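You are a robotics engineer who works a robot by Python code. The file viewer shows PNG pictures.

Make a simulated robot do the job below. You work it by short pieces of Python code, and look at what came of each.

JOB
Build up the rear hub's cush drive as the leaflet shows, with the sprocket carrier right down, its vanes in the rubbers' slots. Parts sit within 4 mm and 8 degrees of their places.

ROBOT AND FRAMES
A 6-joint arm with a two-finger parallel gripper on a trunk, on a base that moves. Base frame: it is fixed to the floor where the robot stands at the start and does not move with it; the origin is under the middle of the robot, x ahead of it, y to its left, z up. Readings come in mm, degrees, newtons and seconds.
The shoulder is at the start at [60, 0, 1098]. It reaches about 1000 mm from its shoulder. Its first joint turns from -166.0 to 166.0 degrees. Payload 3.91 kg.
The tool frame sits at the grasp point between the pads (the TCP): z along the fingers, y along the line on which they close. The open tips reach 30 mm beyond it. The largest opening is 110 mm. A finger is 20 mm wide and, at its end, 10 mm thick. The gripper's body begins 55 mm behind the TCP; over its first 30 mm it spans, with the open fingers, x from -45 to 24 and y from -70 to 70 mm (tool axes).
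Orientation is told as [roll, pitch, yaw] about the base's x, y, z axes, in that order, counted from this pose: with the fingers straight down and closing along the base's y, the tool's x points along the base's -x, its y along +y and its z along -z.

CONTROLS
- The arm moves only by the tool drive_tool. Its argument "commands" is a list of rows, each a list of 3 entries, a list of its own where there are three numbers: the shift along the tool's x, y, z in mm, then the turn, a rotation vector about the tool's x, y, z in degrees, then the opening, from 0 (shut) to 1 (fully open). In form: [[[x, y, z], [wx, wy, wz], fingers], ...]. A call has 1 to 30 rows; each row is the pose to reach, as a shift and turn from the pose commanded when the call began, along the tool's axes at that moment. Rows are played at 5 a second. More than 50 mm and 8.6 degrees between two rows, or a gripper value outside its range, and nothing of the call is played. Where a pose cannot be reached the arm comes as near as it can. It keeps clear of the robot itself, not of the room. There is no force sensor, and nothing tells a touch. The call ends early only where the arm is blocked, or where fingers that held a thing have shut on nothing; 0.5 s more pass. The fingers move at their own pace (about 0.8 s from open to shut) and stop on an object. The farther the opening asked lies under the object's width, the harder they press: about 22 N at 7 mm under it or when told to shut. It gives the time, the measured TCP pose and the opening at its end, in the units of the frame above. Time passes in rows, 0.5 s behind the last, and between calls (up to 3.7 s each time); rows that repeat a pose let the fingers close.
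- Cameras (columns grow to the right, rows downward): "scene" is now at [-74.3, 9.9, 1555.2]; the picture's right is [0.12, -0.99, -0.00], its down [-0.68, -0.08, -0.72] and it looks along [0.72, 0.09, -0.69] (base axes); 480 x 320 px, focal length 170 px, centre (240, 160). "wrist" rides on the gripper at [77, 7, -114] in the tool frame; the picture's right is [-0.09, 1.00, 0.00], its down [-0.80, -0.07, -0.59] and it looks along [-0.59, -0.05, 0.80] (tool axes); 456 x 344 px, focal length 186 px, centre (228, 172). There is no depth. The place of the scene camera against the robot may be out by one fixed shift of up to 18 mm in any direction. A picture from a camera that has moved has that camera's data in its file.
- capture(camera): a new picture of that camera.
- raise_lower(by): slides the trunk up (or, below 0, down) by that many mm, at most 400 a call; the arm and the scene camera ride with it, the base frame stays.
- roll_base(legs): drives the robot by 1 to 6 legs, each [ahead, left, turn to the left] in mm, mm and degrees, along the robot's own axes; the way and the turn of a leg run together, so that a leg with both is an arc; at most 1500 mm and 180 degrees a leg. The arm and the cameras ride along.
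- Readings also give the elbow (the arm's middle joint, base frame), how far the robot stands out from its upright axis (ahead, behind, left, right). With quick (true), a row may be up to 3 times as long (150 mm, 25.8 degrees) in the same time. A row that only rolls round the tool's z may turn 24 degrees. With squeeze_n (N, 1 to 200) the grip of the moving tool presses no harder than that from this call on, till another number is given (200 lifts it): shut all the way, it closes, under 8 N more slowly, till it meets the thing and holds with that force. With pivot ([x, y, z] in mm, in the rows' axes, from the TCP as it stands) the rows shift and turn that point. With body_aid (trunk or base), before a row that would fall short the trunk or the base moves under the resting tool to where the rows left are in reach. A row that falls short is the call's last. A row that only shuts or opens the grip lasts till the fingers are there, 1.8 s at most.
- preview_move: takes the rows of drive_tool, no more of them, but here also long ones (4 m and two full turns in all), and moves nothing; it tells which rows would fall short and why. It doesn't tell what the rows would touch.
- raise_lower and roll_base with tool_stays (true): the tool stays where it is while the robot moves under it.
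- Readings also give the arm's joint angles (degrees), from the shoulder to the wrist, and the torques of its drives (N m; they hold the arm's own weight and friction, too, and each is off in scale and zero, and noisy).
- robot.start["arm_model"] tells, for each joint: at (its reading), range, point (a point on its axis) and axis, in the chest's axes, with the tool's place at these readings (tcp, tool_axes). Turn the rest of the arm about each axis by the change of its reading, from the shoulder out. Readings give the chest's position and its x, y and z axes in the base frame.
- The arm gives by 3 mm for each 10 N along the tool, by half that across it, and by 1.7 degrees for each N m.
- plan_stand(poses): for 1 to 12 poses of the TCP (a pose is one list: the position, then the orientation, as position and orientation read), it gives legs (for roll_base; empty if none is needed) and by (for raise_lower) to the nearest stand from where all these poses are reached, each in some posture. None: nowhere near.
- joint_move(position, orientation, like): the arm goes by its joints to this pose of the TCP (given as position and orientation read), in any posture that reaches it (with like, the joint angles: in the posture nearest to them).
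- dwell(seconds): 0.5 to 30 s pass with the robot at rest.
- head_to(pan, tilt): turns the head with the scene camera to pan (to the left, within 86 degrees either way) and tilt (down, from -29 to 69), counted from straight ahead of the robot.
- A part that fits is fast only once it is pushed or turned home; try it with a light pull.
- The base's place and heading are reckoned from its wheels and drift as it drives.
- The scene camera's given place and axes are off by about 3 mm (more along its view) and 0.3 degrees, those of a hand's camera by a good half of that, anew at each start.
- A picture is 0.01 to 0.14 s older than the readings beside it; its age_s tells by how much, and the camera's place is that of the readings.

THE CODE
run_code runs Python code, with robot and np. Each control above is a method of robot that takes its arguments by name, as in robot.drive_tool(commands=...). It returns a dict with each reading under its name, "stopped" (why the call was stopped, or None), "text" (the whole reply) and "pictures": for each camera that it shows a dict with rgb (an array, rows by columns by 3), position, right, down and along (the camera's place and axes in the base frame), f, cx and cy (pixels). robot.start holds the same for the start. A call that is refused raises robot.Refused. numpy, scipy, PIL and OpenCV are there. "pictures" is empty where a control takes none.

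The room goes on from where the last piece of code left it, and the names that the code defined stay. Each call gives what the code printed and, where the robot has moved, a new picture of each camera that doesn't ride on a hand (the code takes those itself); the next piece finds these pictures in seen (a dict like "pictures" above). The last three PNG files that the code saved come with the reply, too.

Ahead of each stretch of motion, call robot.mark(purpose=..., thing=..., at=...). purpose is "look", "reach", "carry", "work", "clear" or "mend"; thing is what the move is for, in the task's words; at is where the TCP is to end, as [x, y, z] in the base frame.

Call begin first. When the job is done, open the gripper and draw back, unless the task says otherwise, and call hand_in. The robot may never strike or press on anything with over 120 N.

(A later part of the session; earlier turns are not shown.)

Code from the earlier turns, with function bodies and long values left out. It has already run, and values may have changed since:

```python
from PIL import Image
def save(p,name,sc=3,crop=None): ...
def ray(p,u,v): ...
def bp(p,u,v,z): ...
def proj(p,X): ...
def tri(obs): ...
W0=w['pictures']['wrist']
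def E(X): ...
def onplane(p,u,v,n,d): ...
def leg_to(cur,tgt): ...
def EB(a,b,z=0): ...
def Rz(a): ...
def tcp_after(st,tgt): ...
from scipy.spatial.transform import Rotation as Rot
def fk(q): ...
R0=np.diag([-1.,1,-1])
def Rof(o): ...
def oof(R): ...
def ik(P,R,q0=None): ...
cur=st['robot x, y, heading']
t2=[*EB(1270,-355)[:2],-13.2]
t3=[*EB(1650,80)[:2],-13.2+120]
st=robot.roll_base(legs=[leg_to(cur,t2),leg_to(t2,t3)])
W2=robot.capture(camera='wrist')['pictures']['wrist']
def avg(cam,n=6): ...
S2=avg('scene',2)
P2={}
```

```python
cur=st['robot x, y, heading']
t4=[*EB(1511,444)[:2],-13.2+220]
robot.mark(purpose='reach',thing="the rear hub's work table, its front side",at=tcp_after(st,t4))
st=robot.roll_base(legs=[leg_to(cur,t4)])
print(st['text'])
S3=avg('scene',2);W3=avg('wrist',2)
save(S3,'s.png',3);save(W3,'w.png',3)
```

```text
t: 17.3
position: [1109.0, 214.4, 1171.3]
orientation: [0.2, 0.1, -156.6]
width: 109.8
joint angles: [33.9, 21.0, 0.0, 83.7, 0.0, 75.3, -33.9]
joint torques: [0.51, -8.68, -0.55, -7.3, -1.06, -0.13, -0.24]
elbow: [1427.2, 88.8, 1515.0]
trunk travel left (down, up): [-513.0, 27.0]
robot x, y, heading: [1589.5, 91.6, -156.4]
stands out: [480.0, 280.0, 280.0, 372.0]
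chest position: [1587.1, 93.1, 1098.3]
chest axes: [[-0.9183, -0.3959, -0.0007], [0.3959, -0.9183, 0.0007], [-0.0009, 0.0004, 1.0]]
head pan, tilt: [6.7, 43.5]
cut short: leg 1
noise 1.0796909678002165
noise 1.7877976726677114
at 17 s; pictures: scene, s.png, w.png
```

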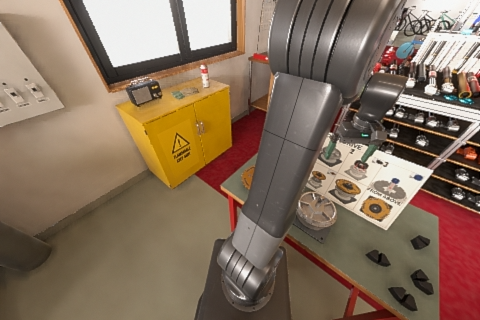

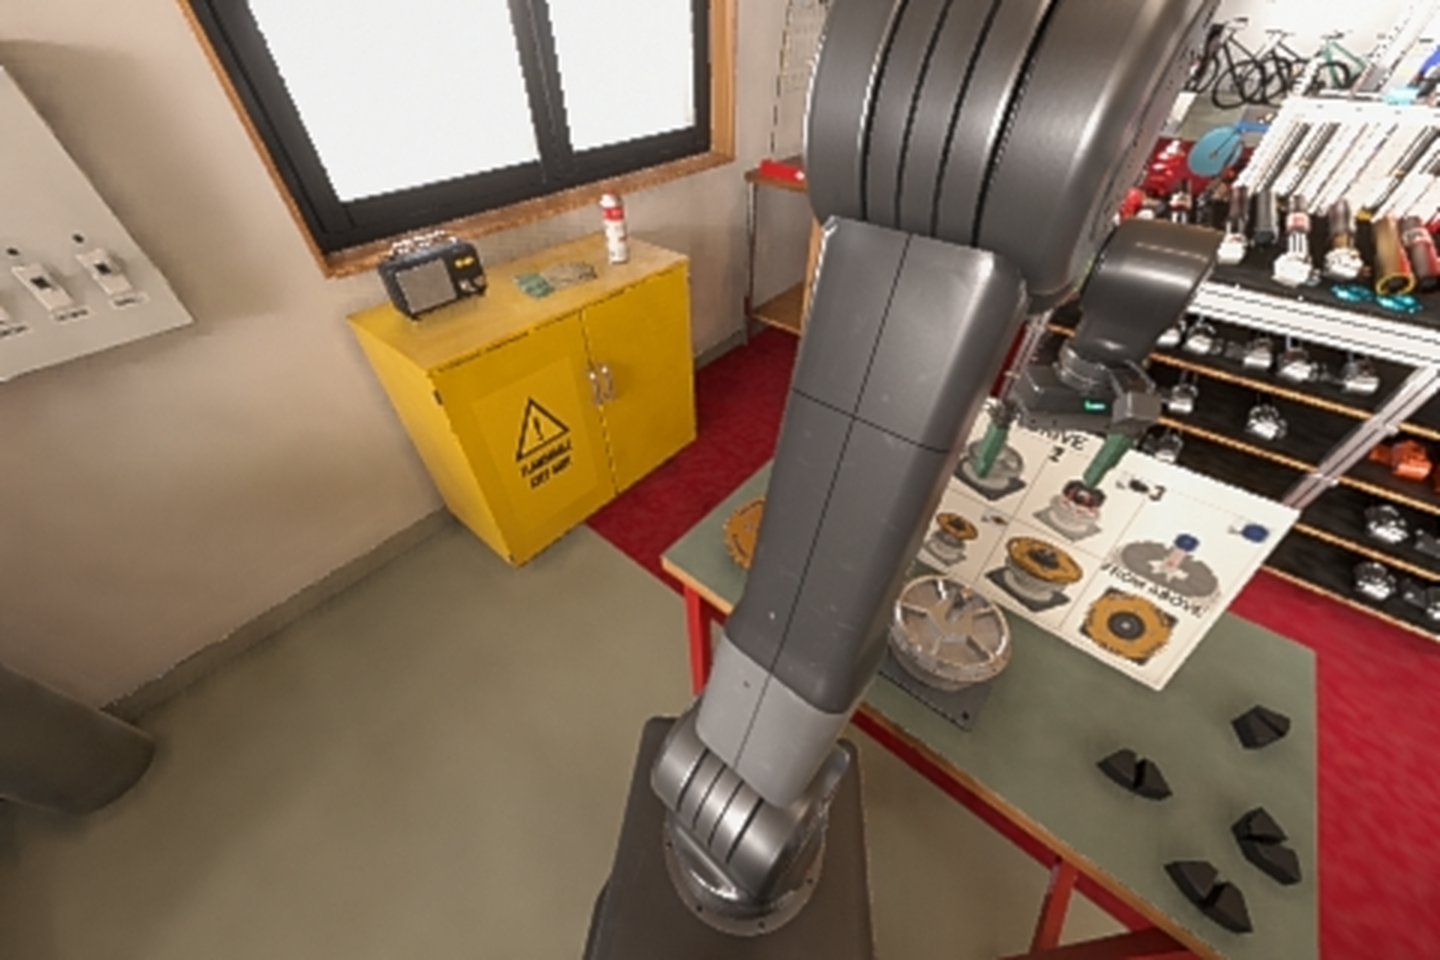

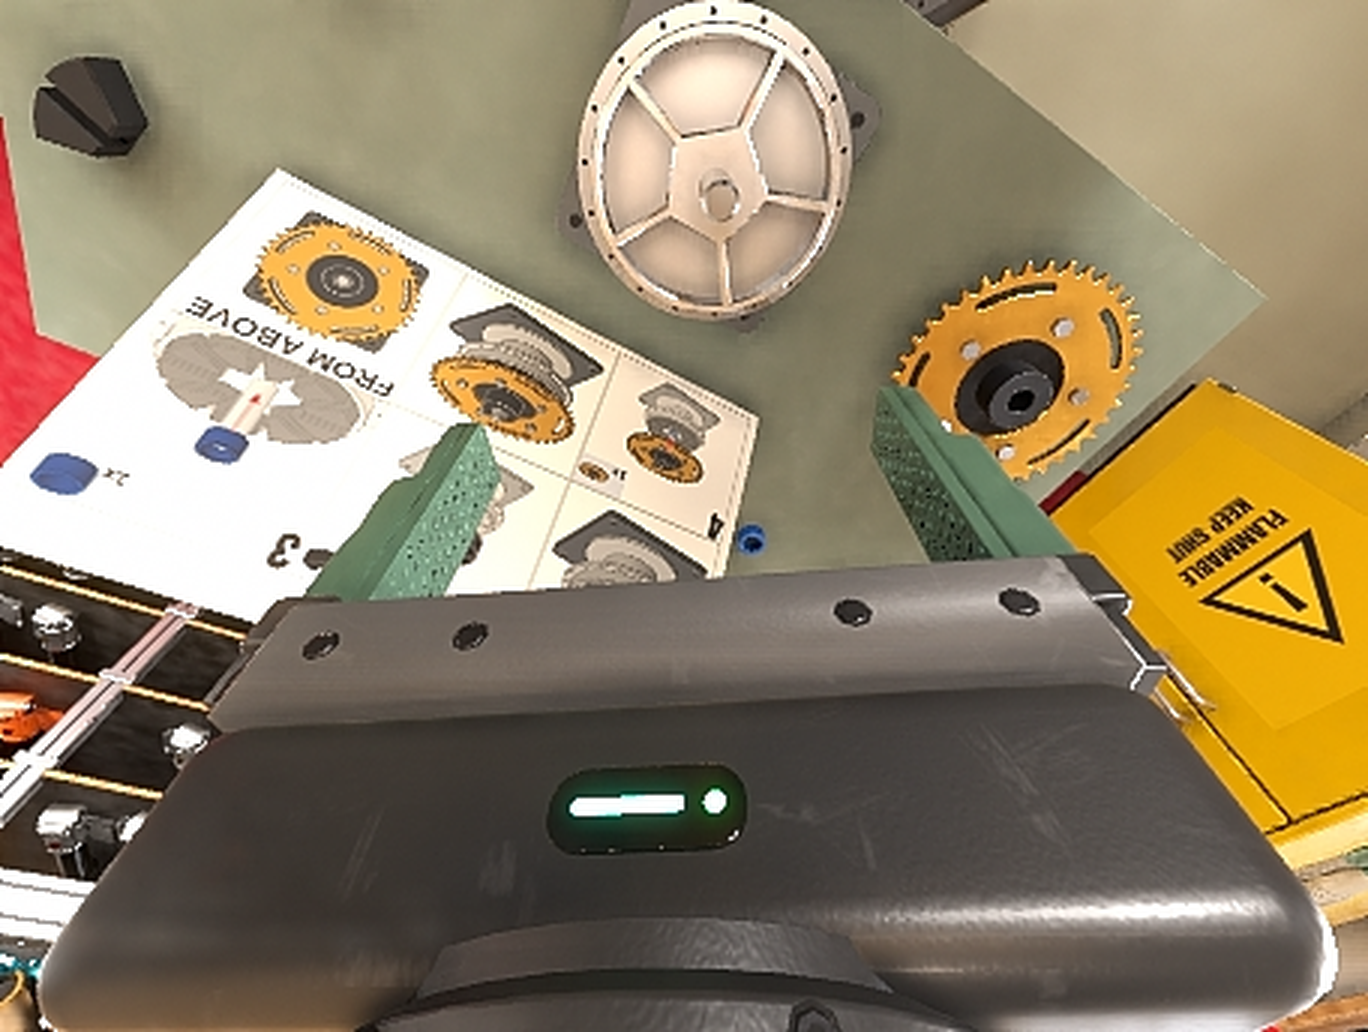

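```python
import cv2
robot.mark(purpose='look',thing='the leaflet, hub and rubbers',at=st['position'])
st=robot.head_to(pan=-48,tilt=52)
S4=avg('scene',4);W3=avg('wrist',4)
def rect(p,c,z,half,sc,grid=20,rot=0):
    # top view; picture right=+x(rotated by rot), up=+y
    n=int(2*half*sc);a=(np.arange(n)-n/2+.5)/sc
    A,B=np.meshgrid(a,-a);cr,sr=np.cos(np.radians(rot)),np.sin(np.radians(rot))
    X=np.stack([c[0]+cr*A-sr*B,c[1]+sr*A+cr*B,np.full_like(A,z)],-1)
    uv=(proj(p,X)-.5).astype(np.float32)
    return cv2.remap(p['rgb'],uv[...,0],uv[...,1],cv2.INTER_CUBIC)
def quad(p,cs,w,h):
    H=cv2.getPerspectiveTransform(np.float32(cs)-.5,np.float32([[0,0],[w,0],[w,h],[0,h]]))
    return cv2.warpPerspective(p['rgb'],H,(w,h),flags=cv2.INTER_LANCZOS4)
save(S4,'s.png',3)
save(W3['rgb'][::-1,::-1][130:300,190:456].copy(),'w.png',5.5)
save(W3,'wc.png',9,(175,0,305,120))
```

```text
noise 1.0780790000921205
noise 4.14442734649532
at 19 s; pictures: scene, s.png, w.png, wc.png
```

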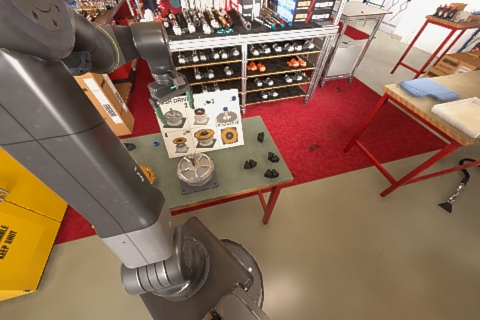

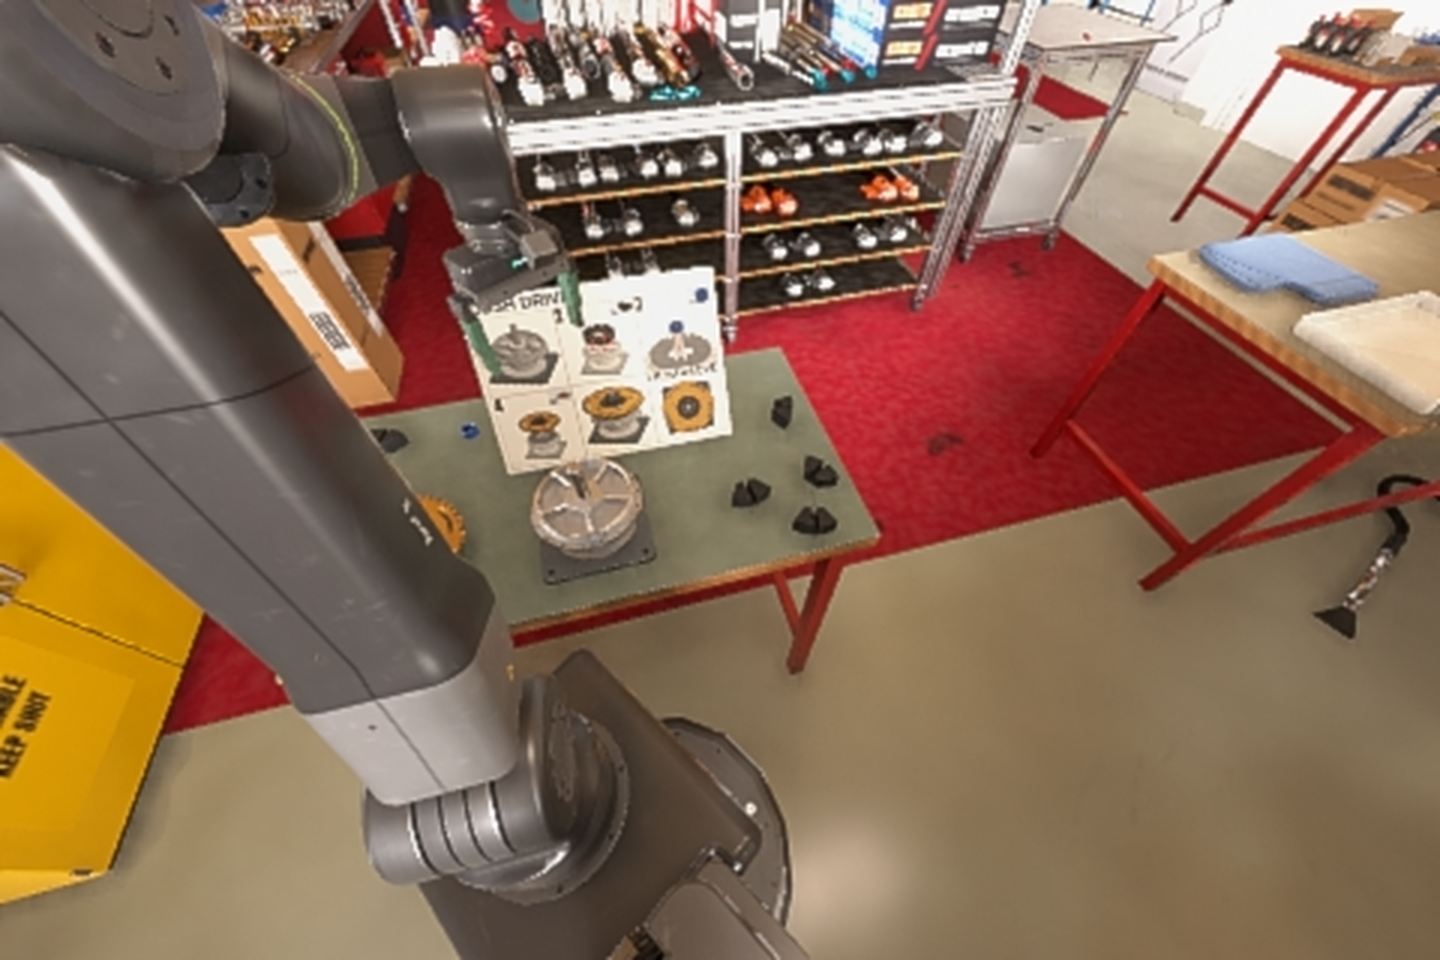

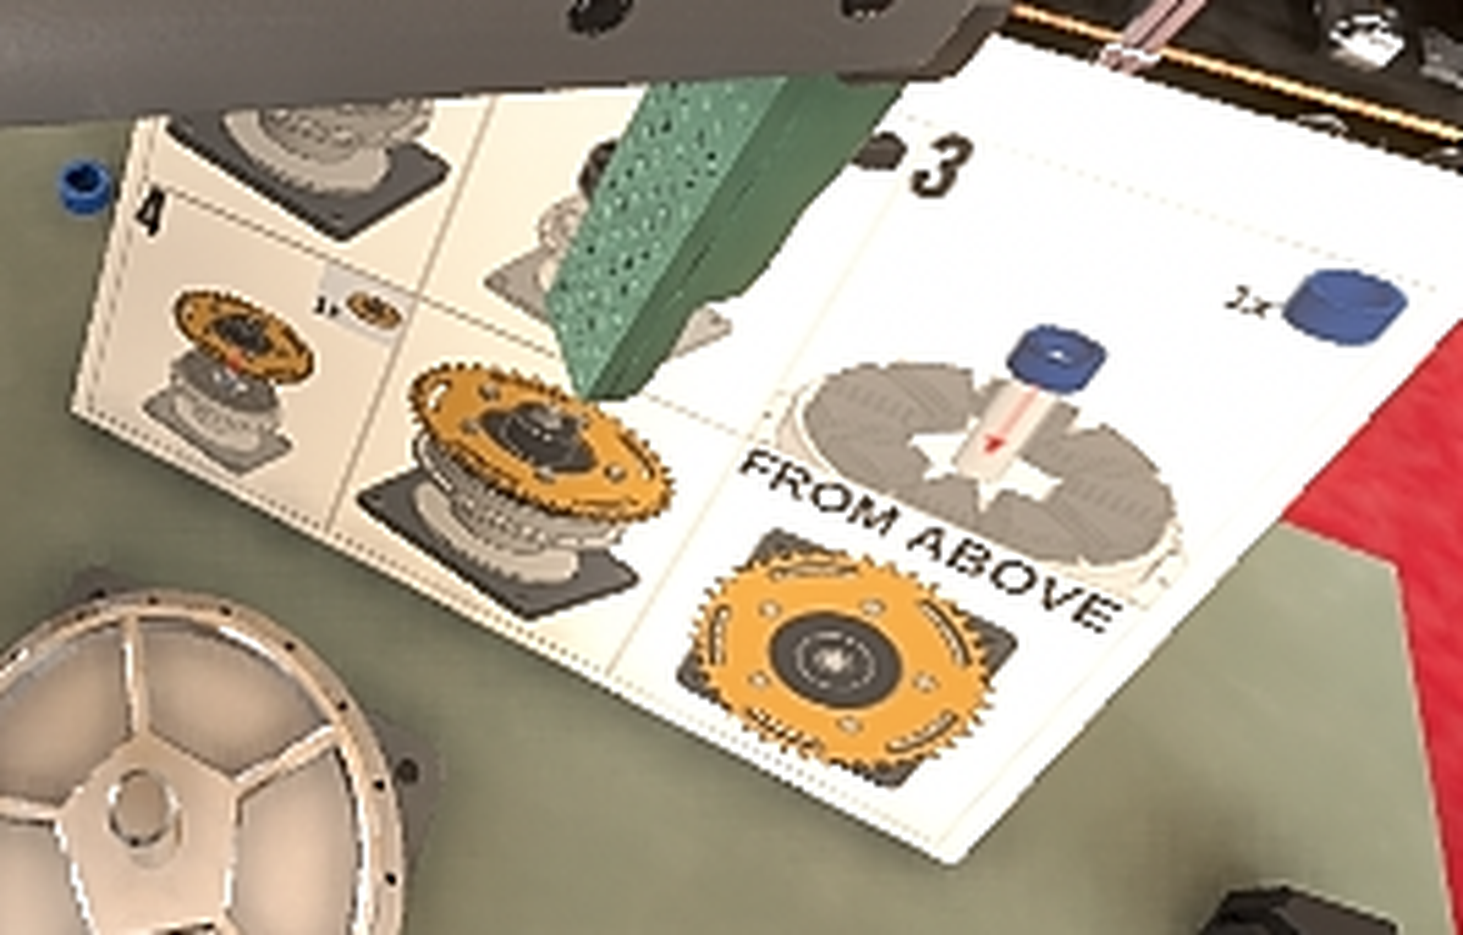

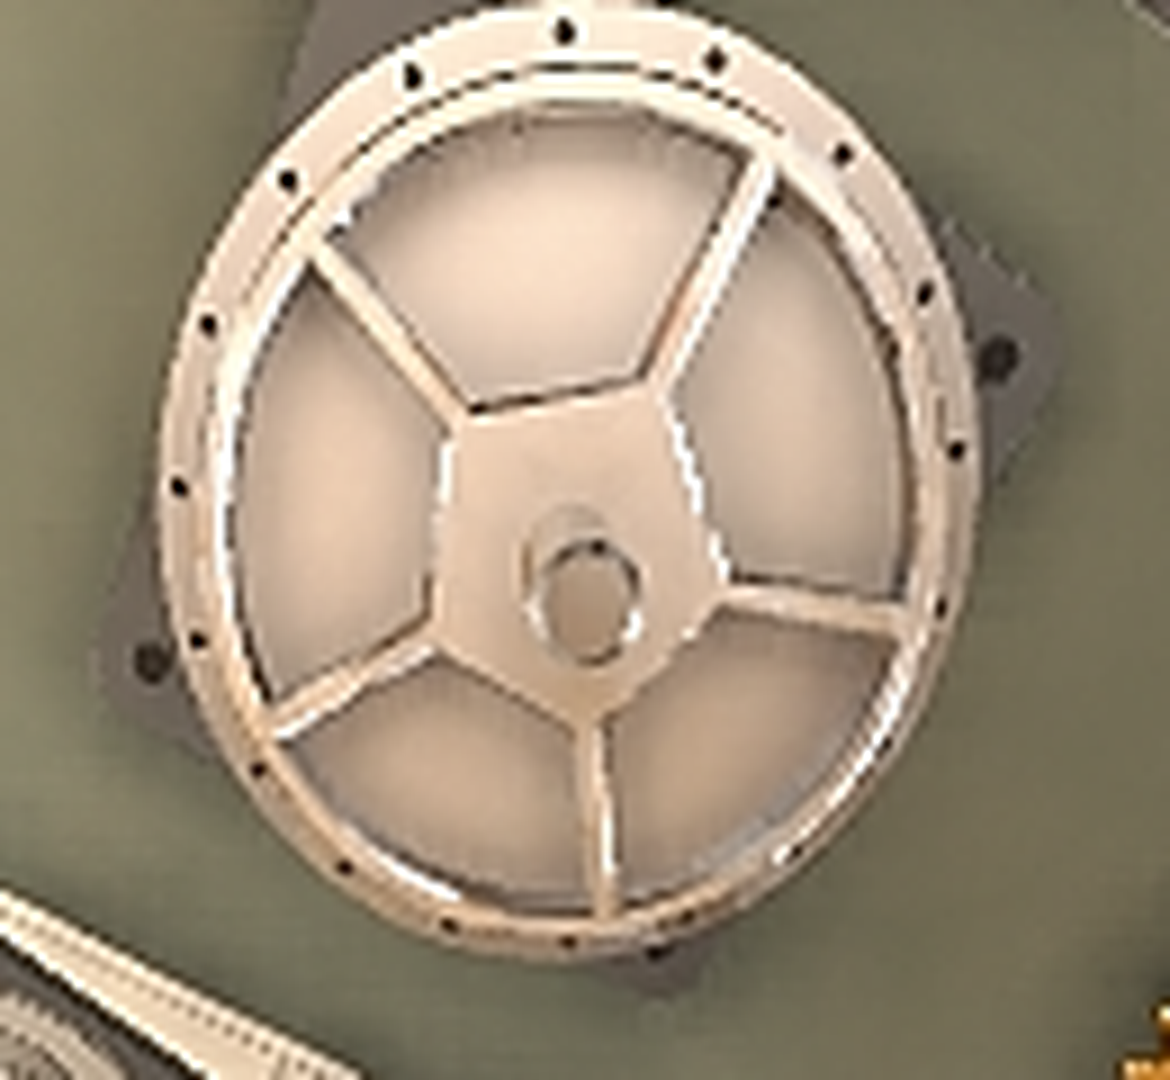

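```python
from PIL import ImageDraw
W3=avg('wrist',4)
def rview(p,c,z,half,sc,grid=20,rot=0,gamma=1,polys=(),pts=()):
    im=rect(p,c,z,half,sc,rot=rot)
    if gamma!=1: im=(255*(im/255.)**gamma).astype(np.uint8)
    im=Image.fromarray(im);d=ImageDraw.Draw(im);n=im.width
    k=int(half//grid)
    for i in range(-k,k+1):
        for j in range(-k,k+1):
            x=n/2+i*grid*sc;y=n/2-j*grid*sc
            d.line([x-3,y,x+3,y],fill=(0,255,255));d.line([x,y-3,x,y+3],fill=(0,255,255))
        d.text((n/2+i*grid*sc-8,2),str(i*grid),fill=(255,0,0));d.text((2,n/2-i*grid*sc-5),str(i*grid),fill=(255,0,0))
    return im
for n,o in dict(lfBR=[(W3,279/3,168/3),(S4,732/3,434/3)],lfBL=[(W3,758/3,417/3),(S4,508/3,474/3)],tabfar=[(W3,38/3,332/3),(S4,779/3,348/3)],blue=[(W3,752/3,540/3),(S4,470/3,430/3)],axle=[(W3,718/3,200/3),(S4,574/3,474/3)]).items():
    print(n,*tri(o))
rview(W3,[1170,215],905,110,5).save('a.png')
rview(S3,[1200,560],830,190,3,gamma=.6).save('b.png')
rview(W3,[1090,-85],845,130,4.5).save('c.png')
```

```text
noise 1.1427192082980584
lfBR [1056.4  504.6  811.7] [array([1.2, 0. ]), array([ 0.2, -0.3])]
lfBL [976.5  94.4 807.3] [array([1.6, 1.3]), array([1.1, 0.1])]
tabfar [863.2 712.7 811.5] [array([-0.1,  0. ]), array([-0.,  0.])]
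blue [839.4  46.5 812.2] [array([0.8, 1. ]), array([0.8, 0.3])]
axle [1148.4  204.6  948. ] [array([3.5, 1.9]), array([ 1.5, -0.3])]
at 19 s; pictures: a.png, b.png, c.png
```

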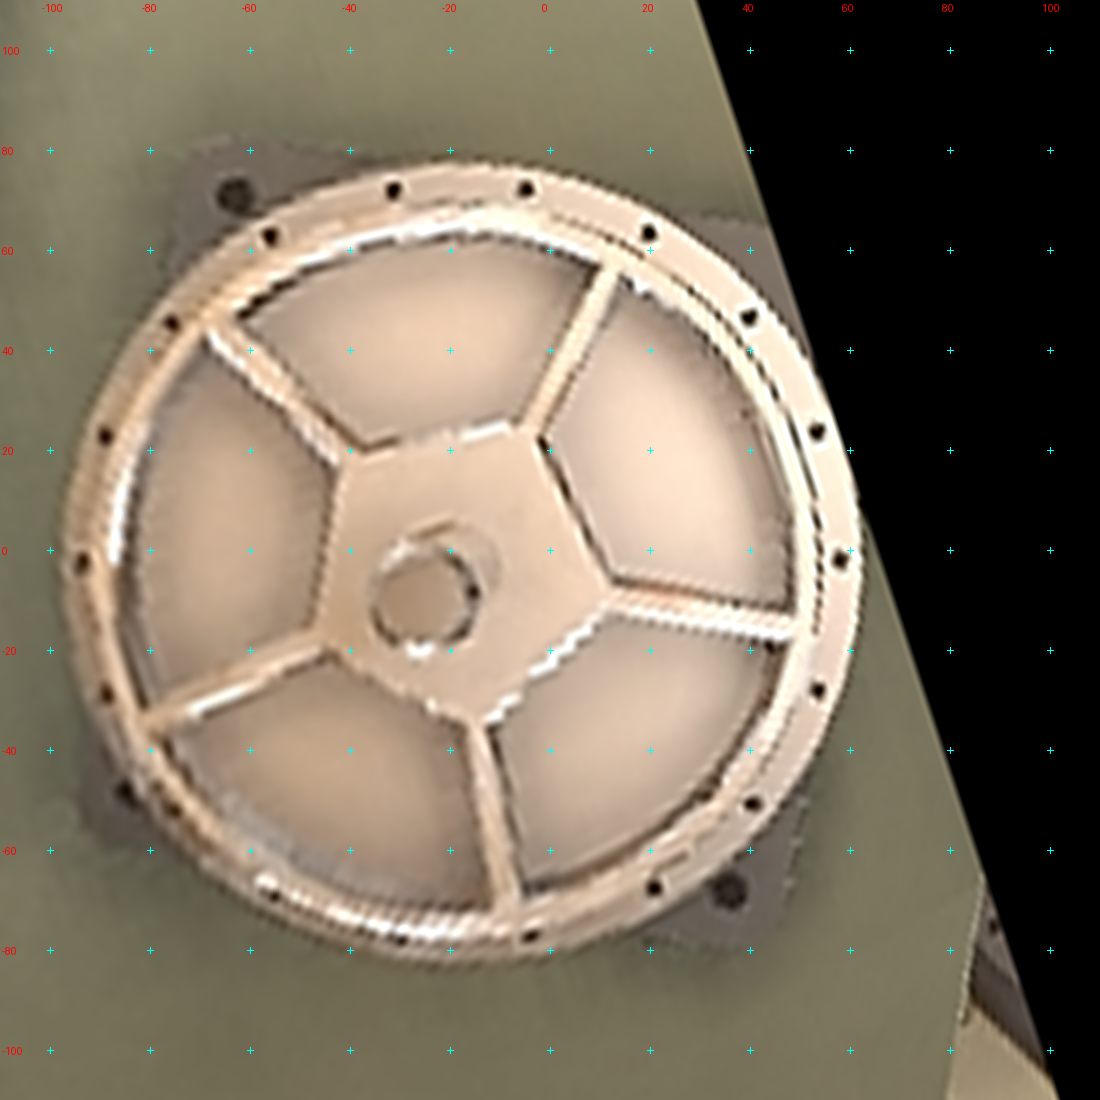

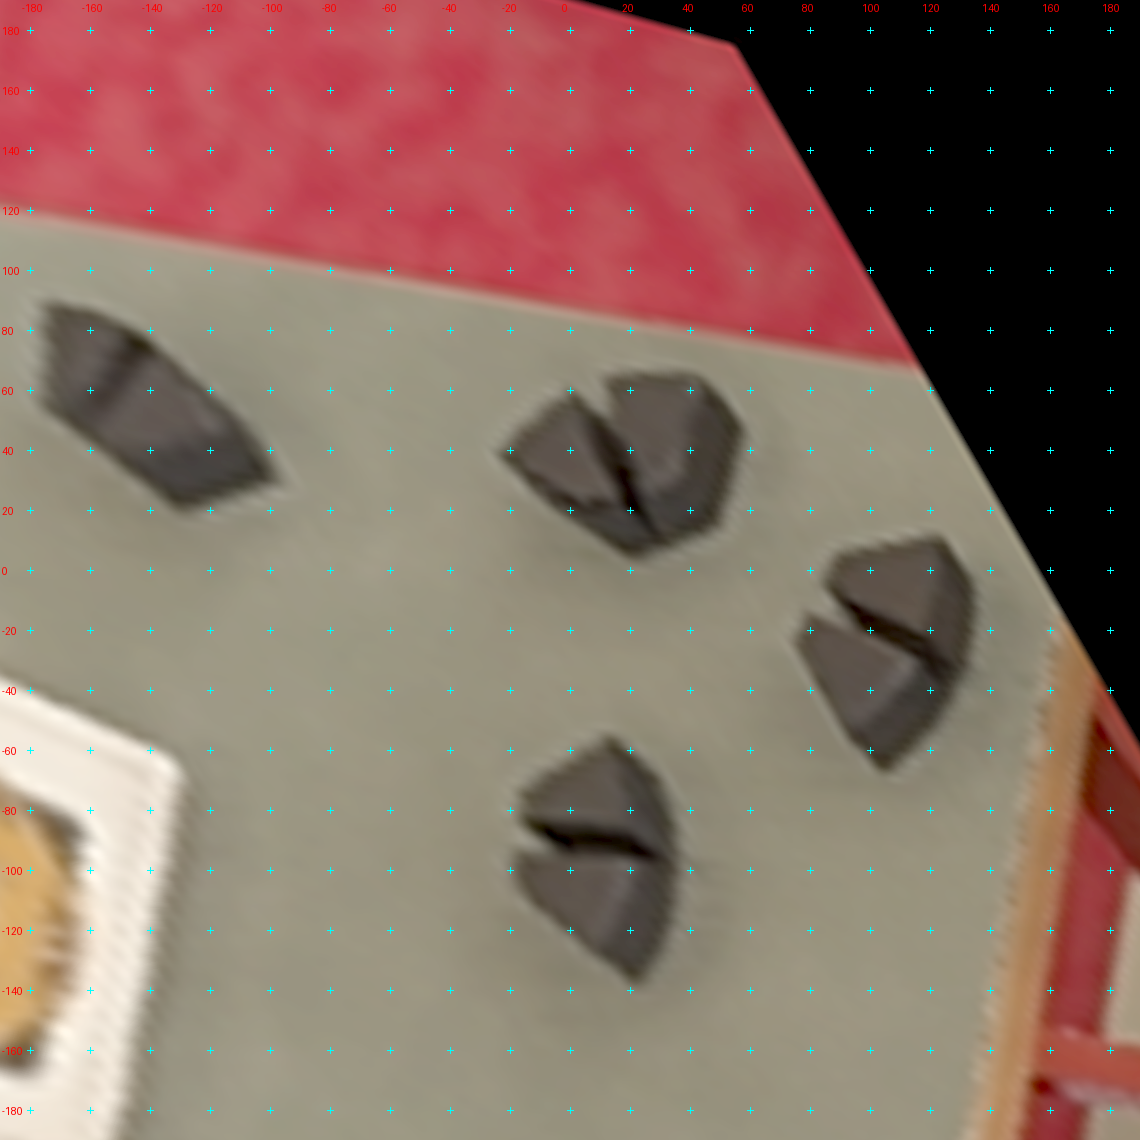

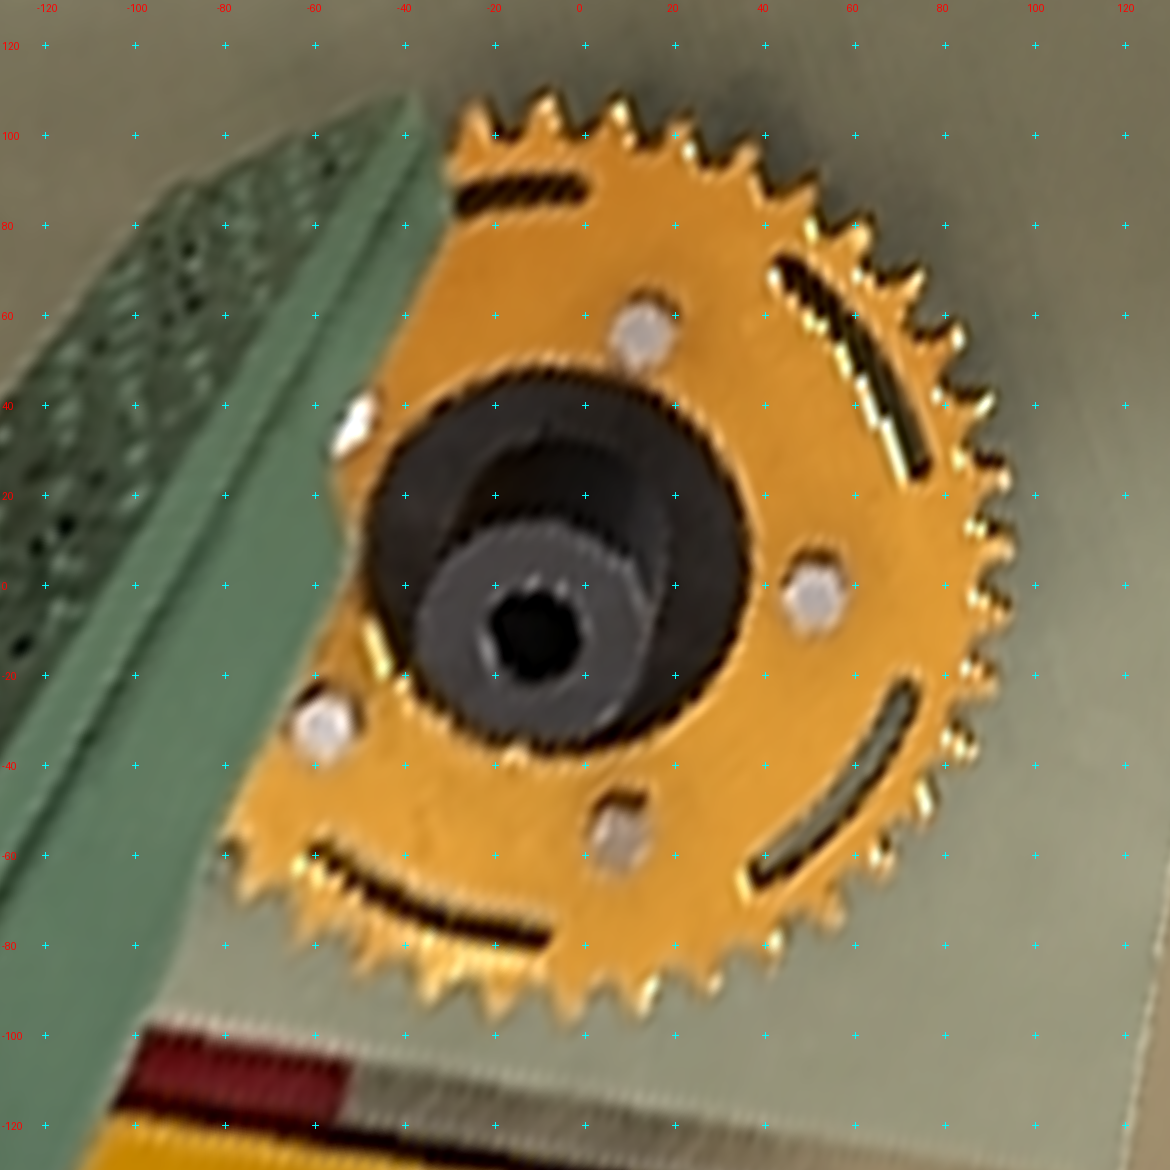

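```python
from scipy.spatial.transform import Slerp
from scipy.ndimage import gaussian_filter1d
CMD={'p':np.array(st['position']),'R':Rof(st['orientation']),'g':1.0}
LOG=[]
def plan(wps,g=None,vmax=45,wmax=8.2,blend=25,ref=None,gspan=(0,1),vend=None):
    p0,Rr=ref
    P=[p0]+[np.array(w[0],float) for w in wps]
    Rs=[Rr]+[Rof([0,0,w[1]]) if np.isscalar(w[1]) else Rof(w[1]) for w in wps]
    L=[max(np.linalg.norm(P[i+1]-P[i]),np.degrees(Rot.from_matrix(Rs[i].T@Rs[i+1]).magnitude())*vmax/wmax,1e-3) for i in range(len(wps))]
    S=np.r_[0,np.cumsum(L)];n=max(int(S[-1]),50);s=np.linspace(0,S[-1],n)
    X=np.stack([np.interp(s,S,np.array(P)[:,k]) for k in range(3)],1)
    Q=Slerp(S,Rot.from_matrix(Rs))(s).as_quat()
    for i in range(1,n):
        if Q[i]@Q[i-1]<0: Q[i]*=-1
    if len(wps)>1 and blend>0:
        Y=np.c_[X,Q];Yp=np.r_[2*Y[0]-Y[:0:-1],Y,2*Y[-1]-Y[-2::-1]]
        Y=gaussian_filter1d(Yp,blend*n/S[-1],axis=0)[n-1:2*n-1];X=Y[:,:3];Q=Y[:,3:]
    RR=Rot.from_quat(Q)
    dt=np.maximum(np.linalg.norm(np.diff(X,axis=0),axis=1)/vmax,np.degrees((RR[:-1].inv()*RR[1:]).magnitude())/wmax)+1e-9
    T=np.r_[0,np.cumsum(dt)]
    N=1
    while True:
        i=np.arange(N);w_=np.minimum(1,np.minimum((i+1)/2.5,(N-i)/3.2))
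        if w_.sum()>=T[-1]: break
        N+=1
    tt=np.minimum(np.cumsum(w_)/w_.sum()*T[-1],T[-1])
    Xs=np.stack([np.interp(tt,T,X[:,k]) for k in range(3)],1);Rq=Slerp(T,RR)(tt).as_matrix()
    g0=CMD['g'];g=g0 if g is None else g
    rows=[]
    for k in range(N):
        f=np.clip(((k+1)/N-gspan[0])/(gspan[1]-gspan[0]),0,1)
        rows.append([(Rr.T@(Xs[k]-p0)).tolist(),np.degrees(Rot.from_matrix(Rr.T@Rq[k]).as_rotvec()).tolist(),float(g if f>0 else g0)])
    return rows,Xs,Rq
def show(): print('t',st['t'],'p',st['position'],'o',st['orientation'],'w',st['width'],'q',st['joint angles'],'tq',st['joint torques'],'stop',st['stopped'])
def go(wps,g=None,meas=True,sq=None,**kw):
    global st
    ref=(np.array(st['position']),Rof(st['orientation'])) if meas else (CMD['p'],CMD['R'])
    rows,Xs,Rq=plan(wps,g,ref=ref,**kw)
    assert len(rows)<=30,len(rows)
    a={} if sq is None else {'squeeze_n':sq}
    st=robot.drive_tool(commands=rows,**a)
    CMD.update(p=Xs[-1],R=Rq[-1],g=rows[-1][2]);LOG.append((dict(CMD),{k:v for k,v in st.items() if k!='pictures'}))
    print(len(rows),'rows',end=' ');show()
    ex=[l for l in st['text'].split('\n')[13:]]
    if ex: print(ex)
def grip(g,sq=None):
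    global st
    a={} if sq is None else {'squeeze_n':sq}
    st=robot.drive_tool(commands=[[[0,0,0],[0,0,0],float(g)]],**a);CMD['g']=g;show()
def wpic(n=3):
    ps=[robot.capture(camera='wrist')['pictures']['wrist'] for i in range(n+1)][1:]
    p=dict(ps[-1]);p['rgb']=np.mean([q['rgb'].astype(float) for q in ps],0).round().astype(np.uint8)
    p['tcp']=np.array(st['position']);p['R']=Rof(st['orientation']);p['w']=st['width'];return p
W3['tcp']=np.array(st['position']);W3['R']=Rof(st['orientation'])
robot.mark(purpose='reach',thing='first rubber',at=[1200,462,845])
go([([1190,375,1130],128)],g=0.65)
W4=wpic();save(W4,'w.png',3)
print(st['pictures'].keys())
```

```text
12 rows t 22.5 p [1191.6, 373.9, 1133.5] o [0.2, 0.0, 128.2] w 71.8 q [56.7, 24.3, 0.0, 85.9, 0.1, 69.5, 18.4] tq [0.01, -10.21, -0.31, -6.84, -1.04, -0.06, -0.14] stop None
['head pan, tilt: [-48.0, 52.0]']
dict_keys([])
at 22 s; pictures: scene, w.png
```

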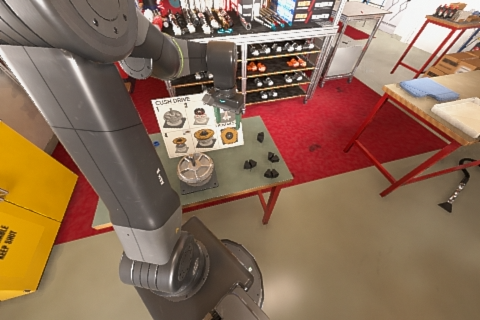

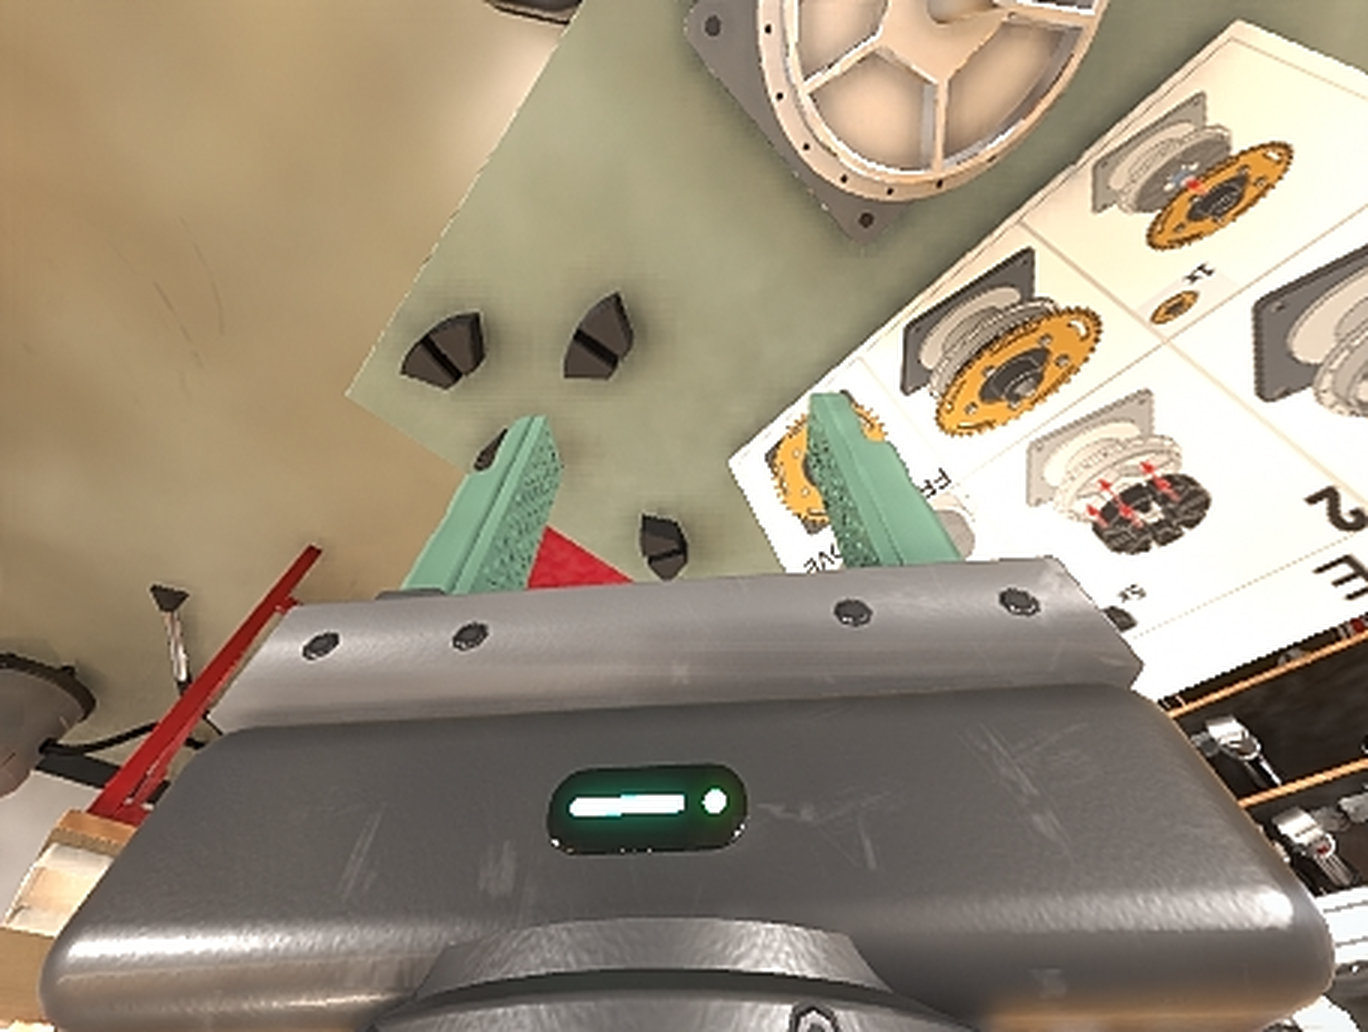

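```python
S5=seen['scene']
print(st['text'])
for p in (W3,W4):
    print(p['R'].T@(p['position']-p['tcp']), np.round(p['R'].T@np.c_[p['right'],p['down'],p['along']],4).tolist())
BR,e=tri([(W3,279/3,168/3),(W4,728/3,462/3)]);print(BR,e)
BL,e=tri([(W3,758/3,417/3),(W4,1239/3,19/3)]);print(BL,e)
ex=(BR-BL)/np.linalg.norm(BR-BL);hz=np.cross([0,0,1],ex)
def leaf(p,tilt=58,sc=3.2):
    up=hz*np.cos(np.radians(tilt))+np.array([0,0,1])*np.sin(np.radians(tilt))
    A,B=np.meshgrid(np.arange(0,430,1/sc),np.arange(310,-5,-1/sc))
    uv=(proj(p,BL+A[...,None]*ex+B[...,None]*up)-.5).astype(np.float32)
    return cv2.remap(p['rgb'],uv[...,0],uv[...,1],cv2.INTER_CUBIC)
Image.fromarray(leaf(W4)).save('a.png')
rview(W4,[1151.5,211],905,110,5).save('b.png')
rview(W3,[1151.5,211],905,110,5).save('c.png')
```

```text
t: 22.5
position: [1191.6, 373.9, 1133.5]
orientation: [0.2, 0.0, 128.2]
width: 71.8
joint angles: [56.7, 24.3, 0.0, 85.9, 0.1, 69.5, 18.4]
joint torques: [0.01, -10.21, -0.31, -6.84, -1.04, -0.06, -0.14]
elbow: [1422.9, 142.1, 1509.8]
joints allow a turn about the tool's z of: [150.0, -190.0]
trunk travel left (down, up): [-513.0, 27.0]
robot x, y, heading: [1589.6, 91.5, -156.4]
stands out: [361.0, 280.0, 280.0, 465.0]
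chest position: [1587.6, 93.4, 1097.2]
chest axes: [[-0.9185, -0.3954, -0.0002], [0.3954, -0.9185, 0.0012], [-0.0006, 0.001, 1.0]]
head pan, tilt: [-48.0, 52.0]
[  77.9    5.1 -114.8] [[-0.0901, -0.8003, -0.5928], [0.9959, -0.0715, -0.055], [0.0016, -0.5954, 0.8034]]
[  75.7    8.2 -114.3] [[-0.0895, -0.8, -0.5933], [0.996, -0.0714, -0.0541], [0.0009, -0.5958, 0.8032]]
[1056.6  505.1  815.6] [array([-0.1,  0. ]), array([-0. , -0.1])]
[986.2 104.6 823.6] [array([ 0.2, -0.1]), array([-0.1,  0.4])]
at 22 s; pictures: a.png, b.png, c.png
```

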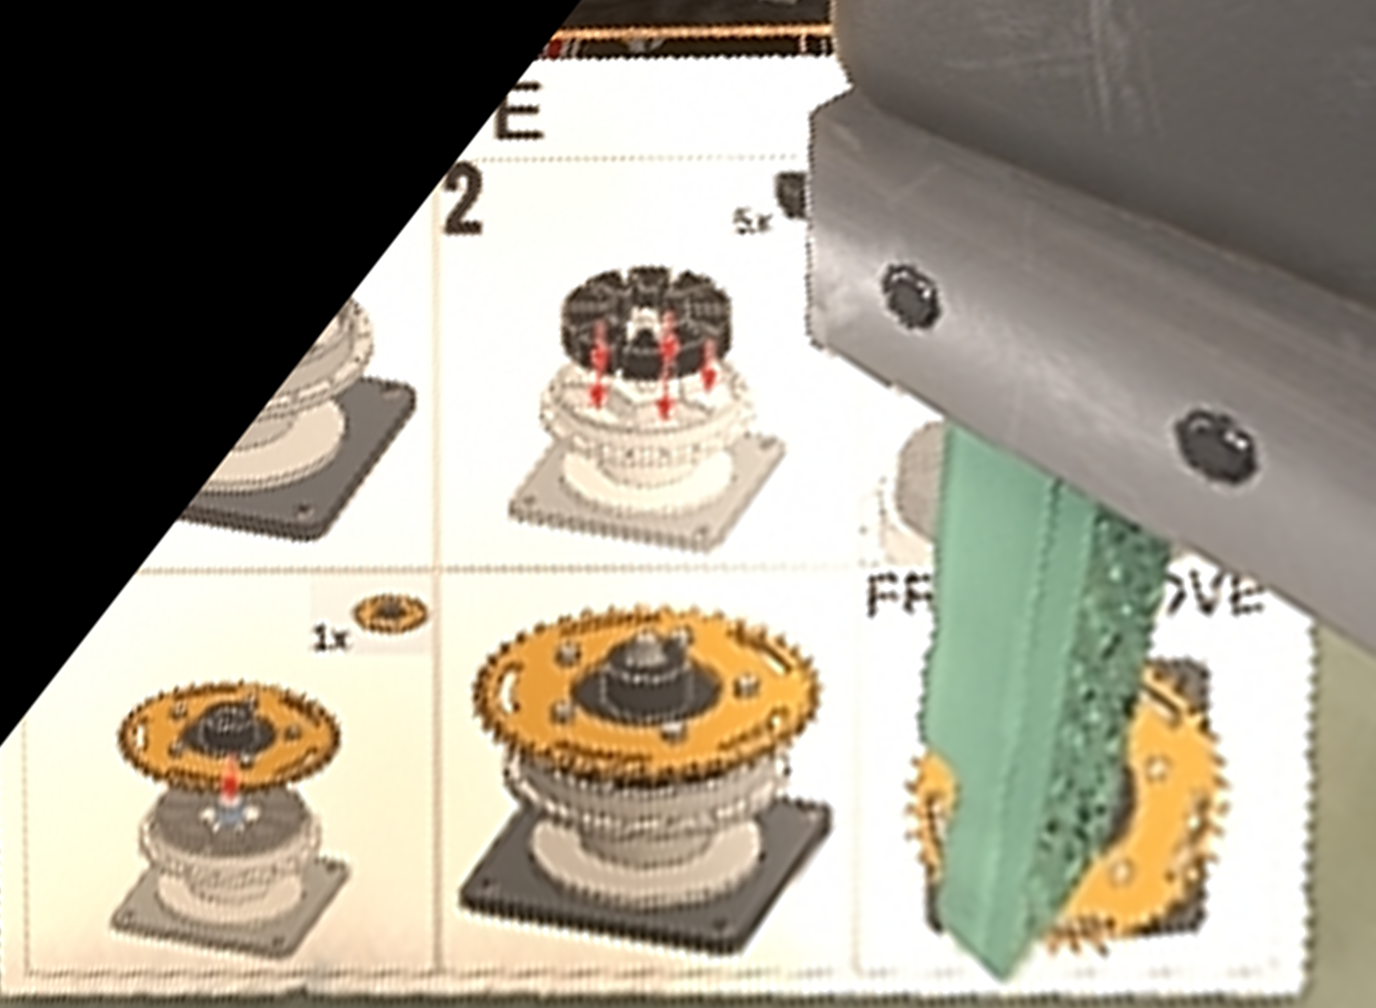

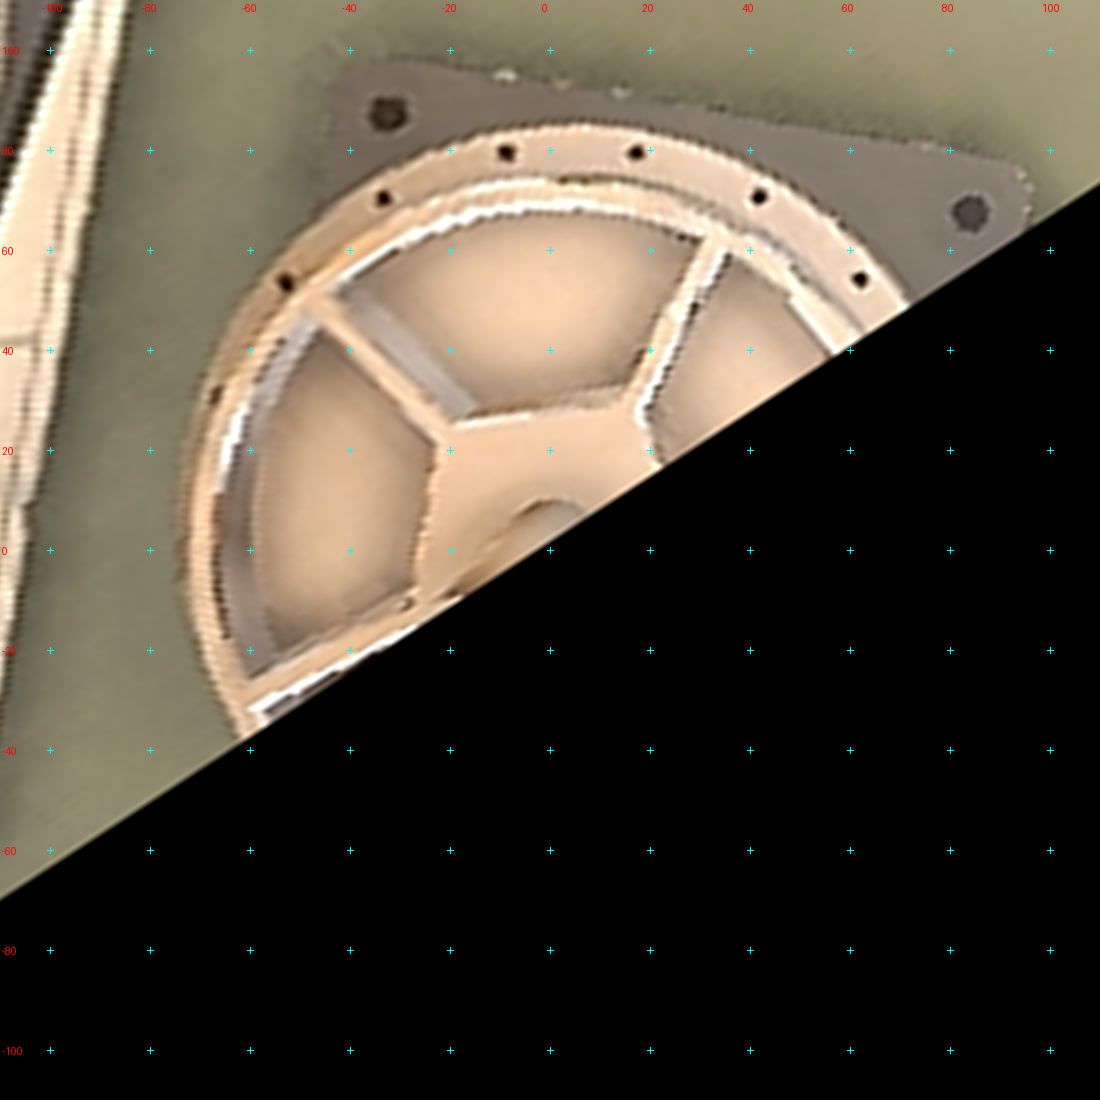

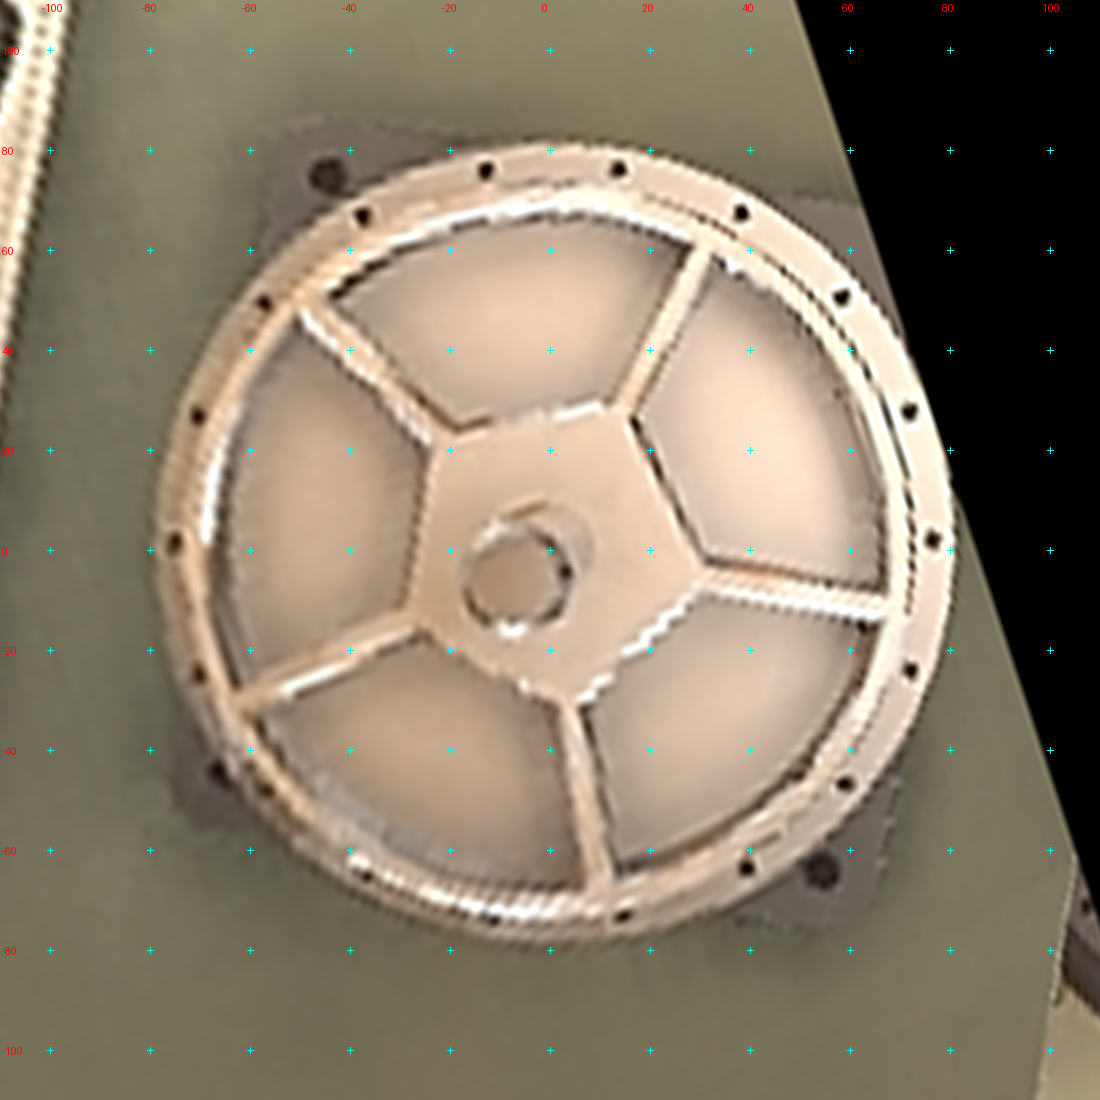

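```python
RC=Rot.from_matrix([p['R'].T@np.c_[p['right'],p['down'],p['along']] for p in (W3,W4)]+[R0.T@np.c_[W0['right'],W0['down'],W0['along']]]).mean().as_matrix()
TC=np.array([77.,7,-114])
def reframe(p,R,t):
    # camera with pose R (cols right,down,along), t
    q=dict(p);q['position']=np.array(t,float);q['right'],q['down'],q['along']=R[:,0],R[:,1],R[:,2];return q
def sideview(p,x,half=70,sc=8,c=(0,0),grid=10,gamma=1):
    M=np.array([[0,-1,0],[0,0,-1],[1,0,0.]])  # X=-y, Y=-z, Z=x
    return rview(reframe(p,M@RC,M@TC),c,x,half,sc,grid=grid,gamma=gamma)
sideview(W4,10).save('a.png')
save(W4,'b.png',8,(125,85,225,205))
rview(W4,[1250,500],835,100,5,gamma=.6).save('c.png')
```

```text
at 22 s; pictures: a.png, b.png, c.png
```

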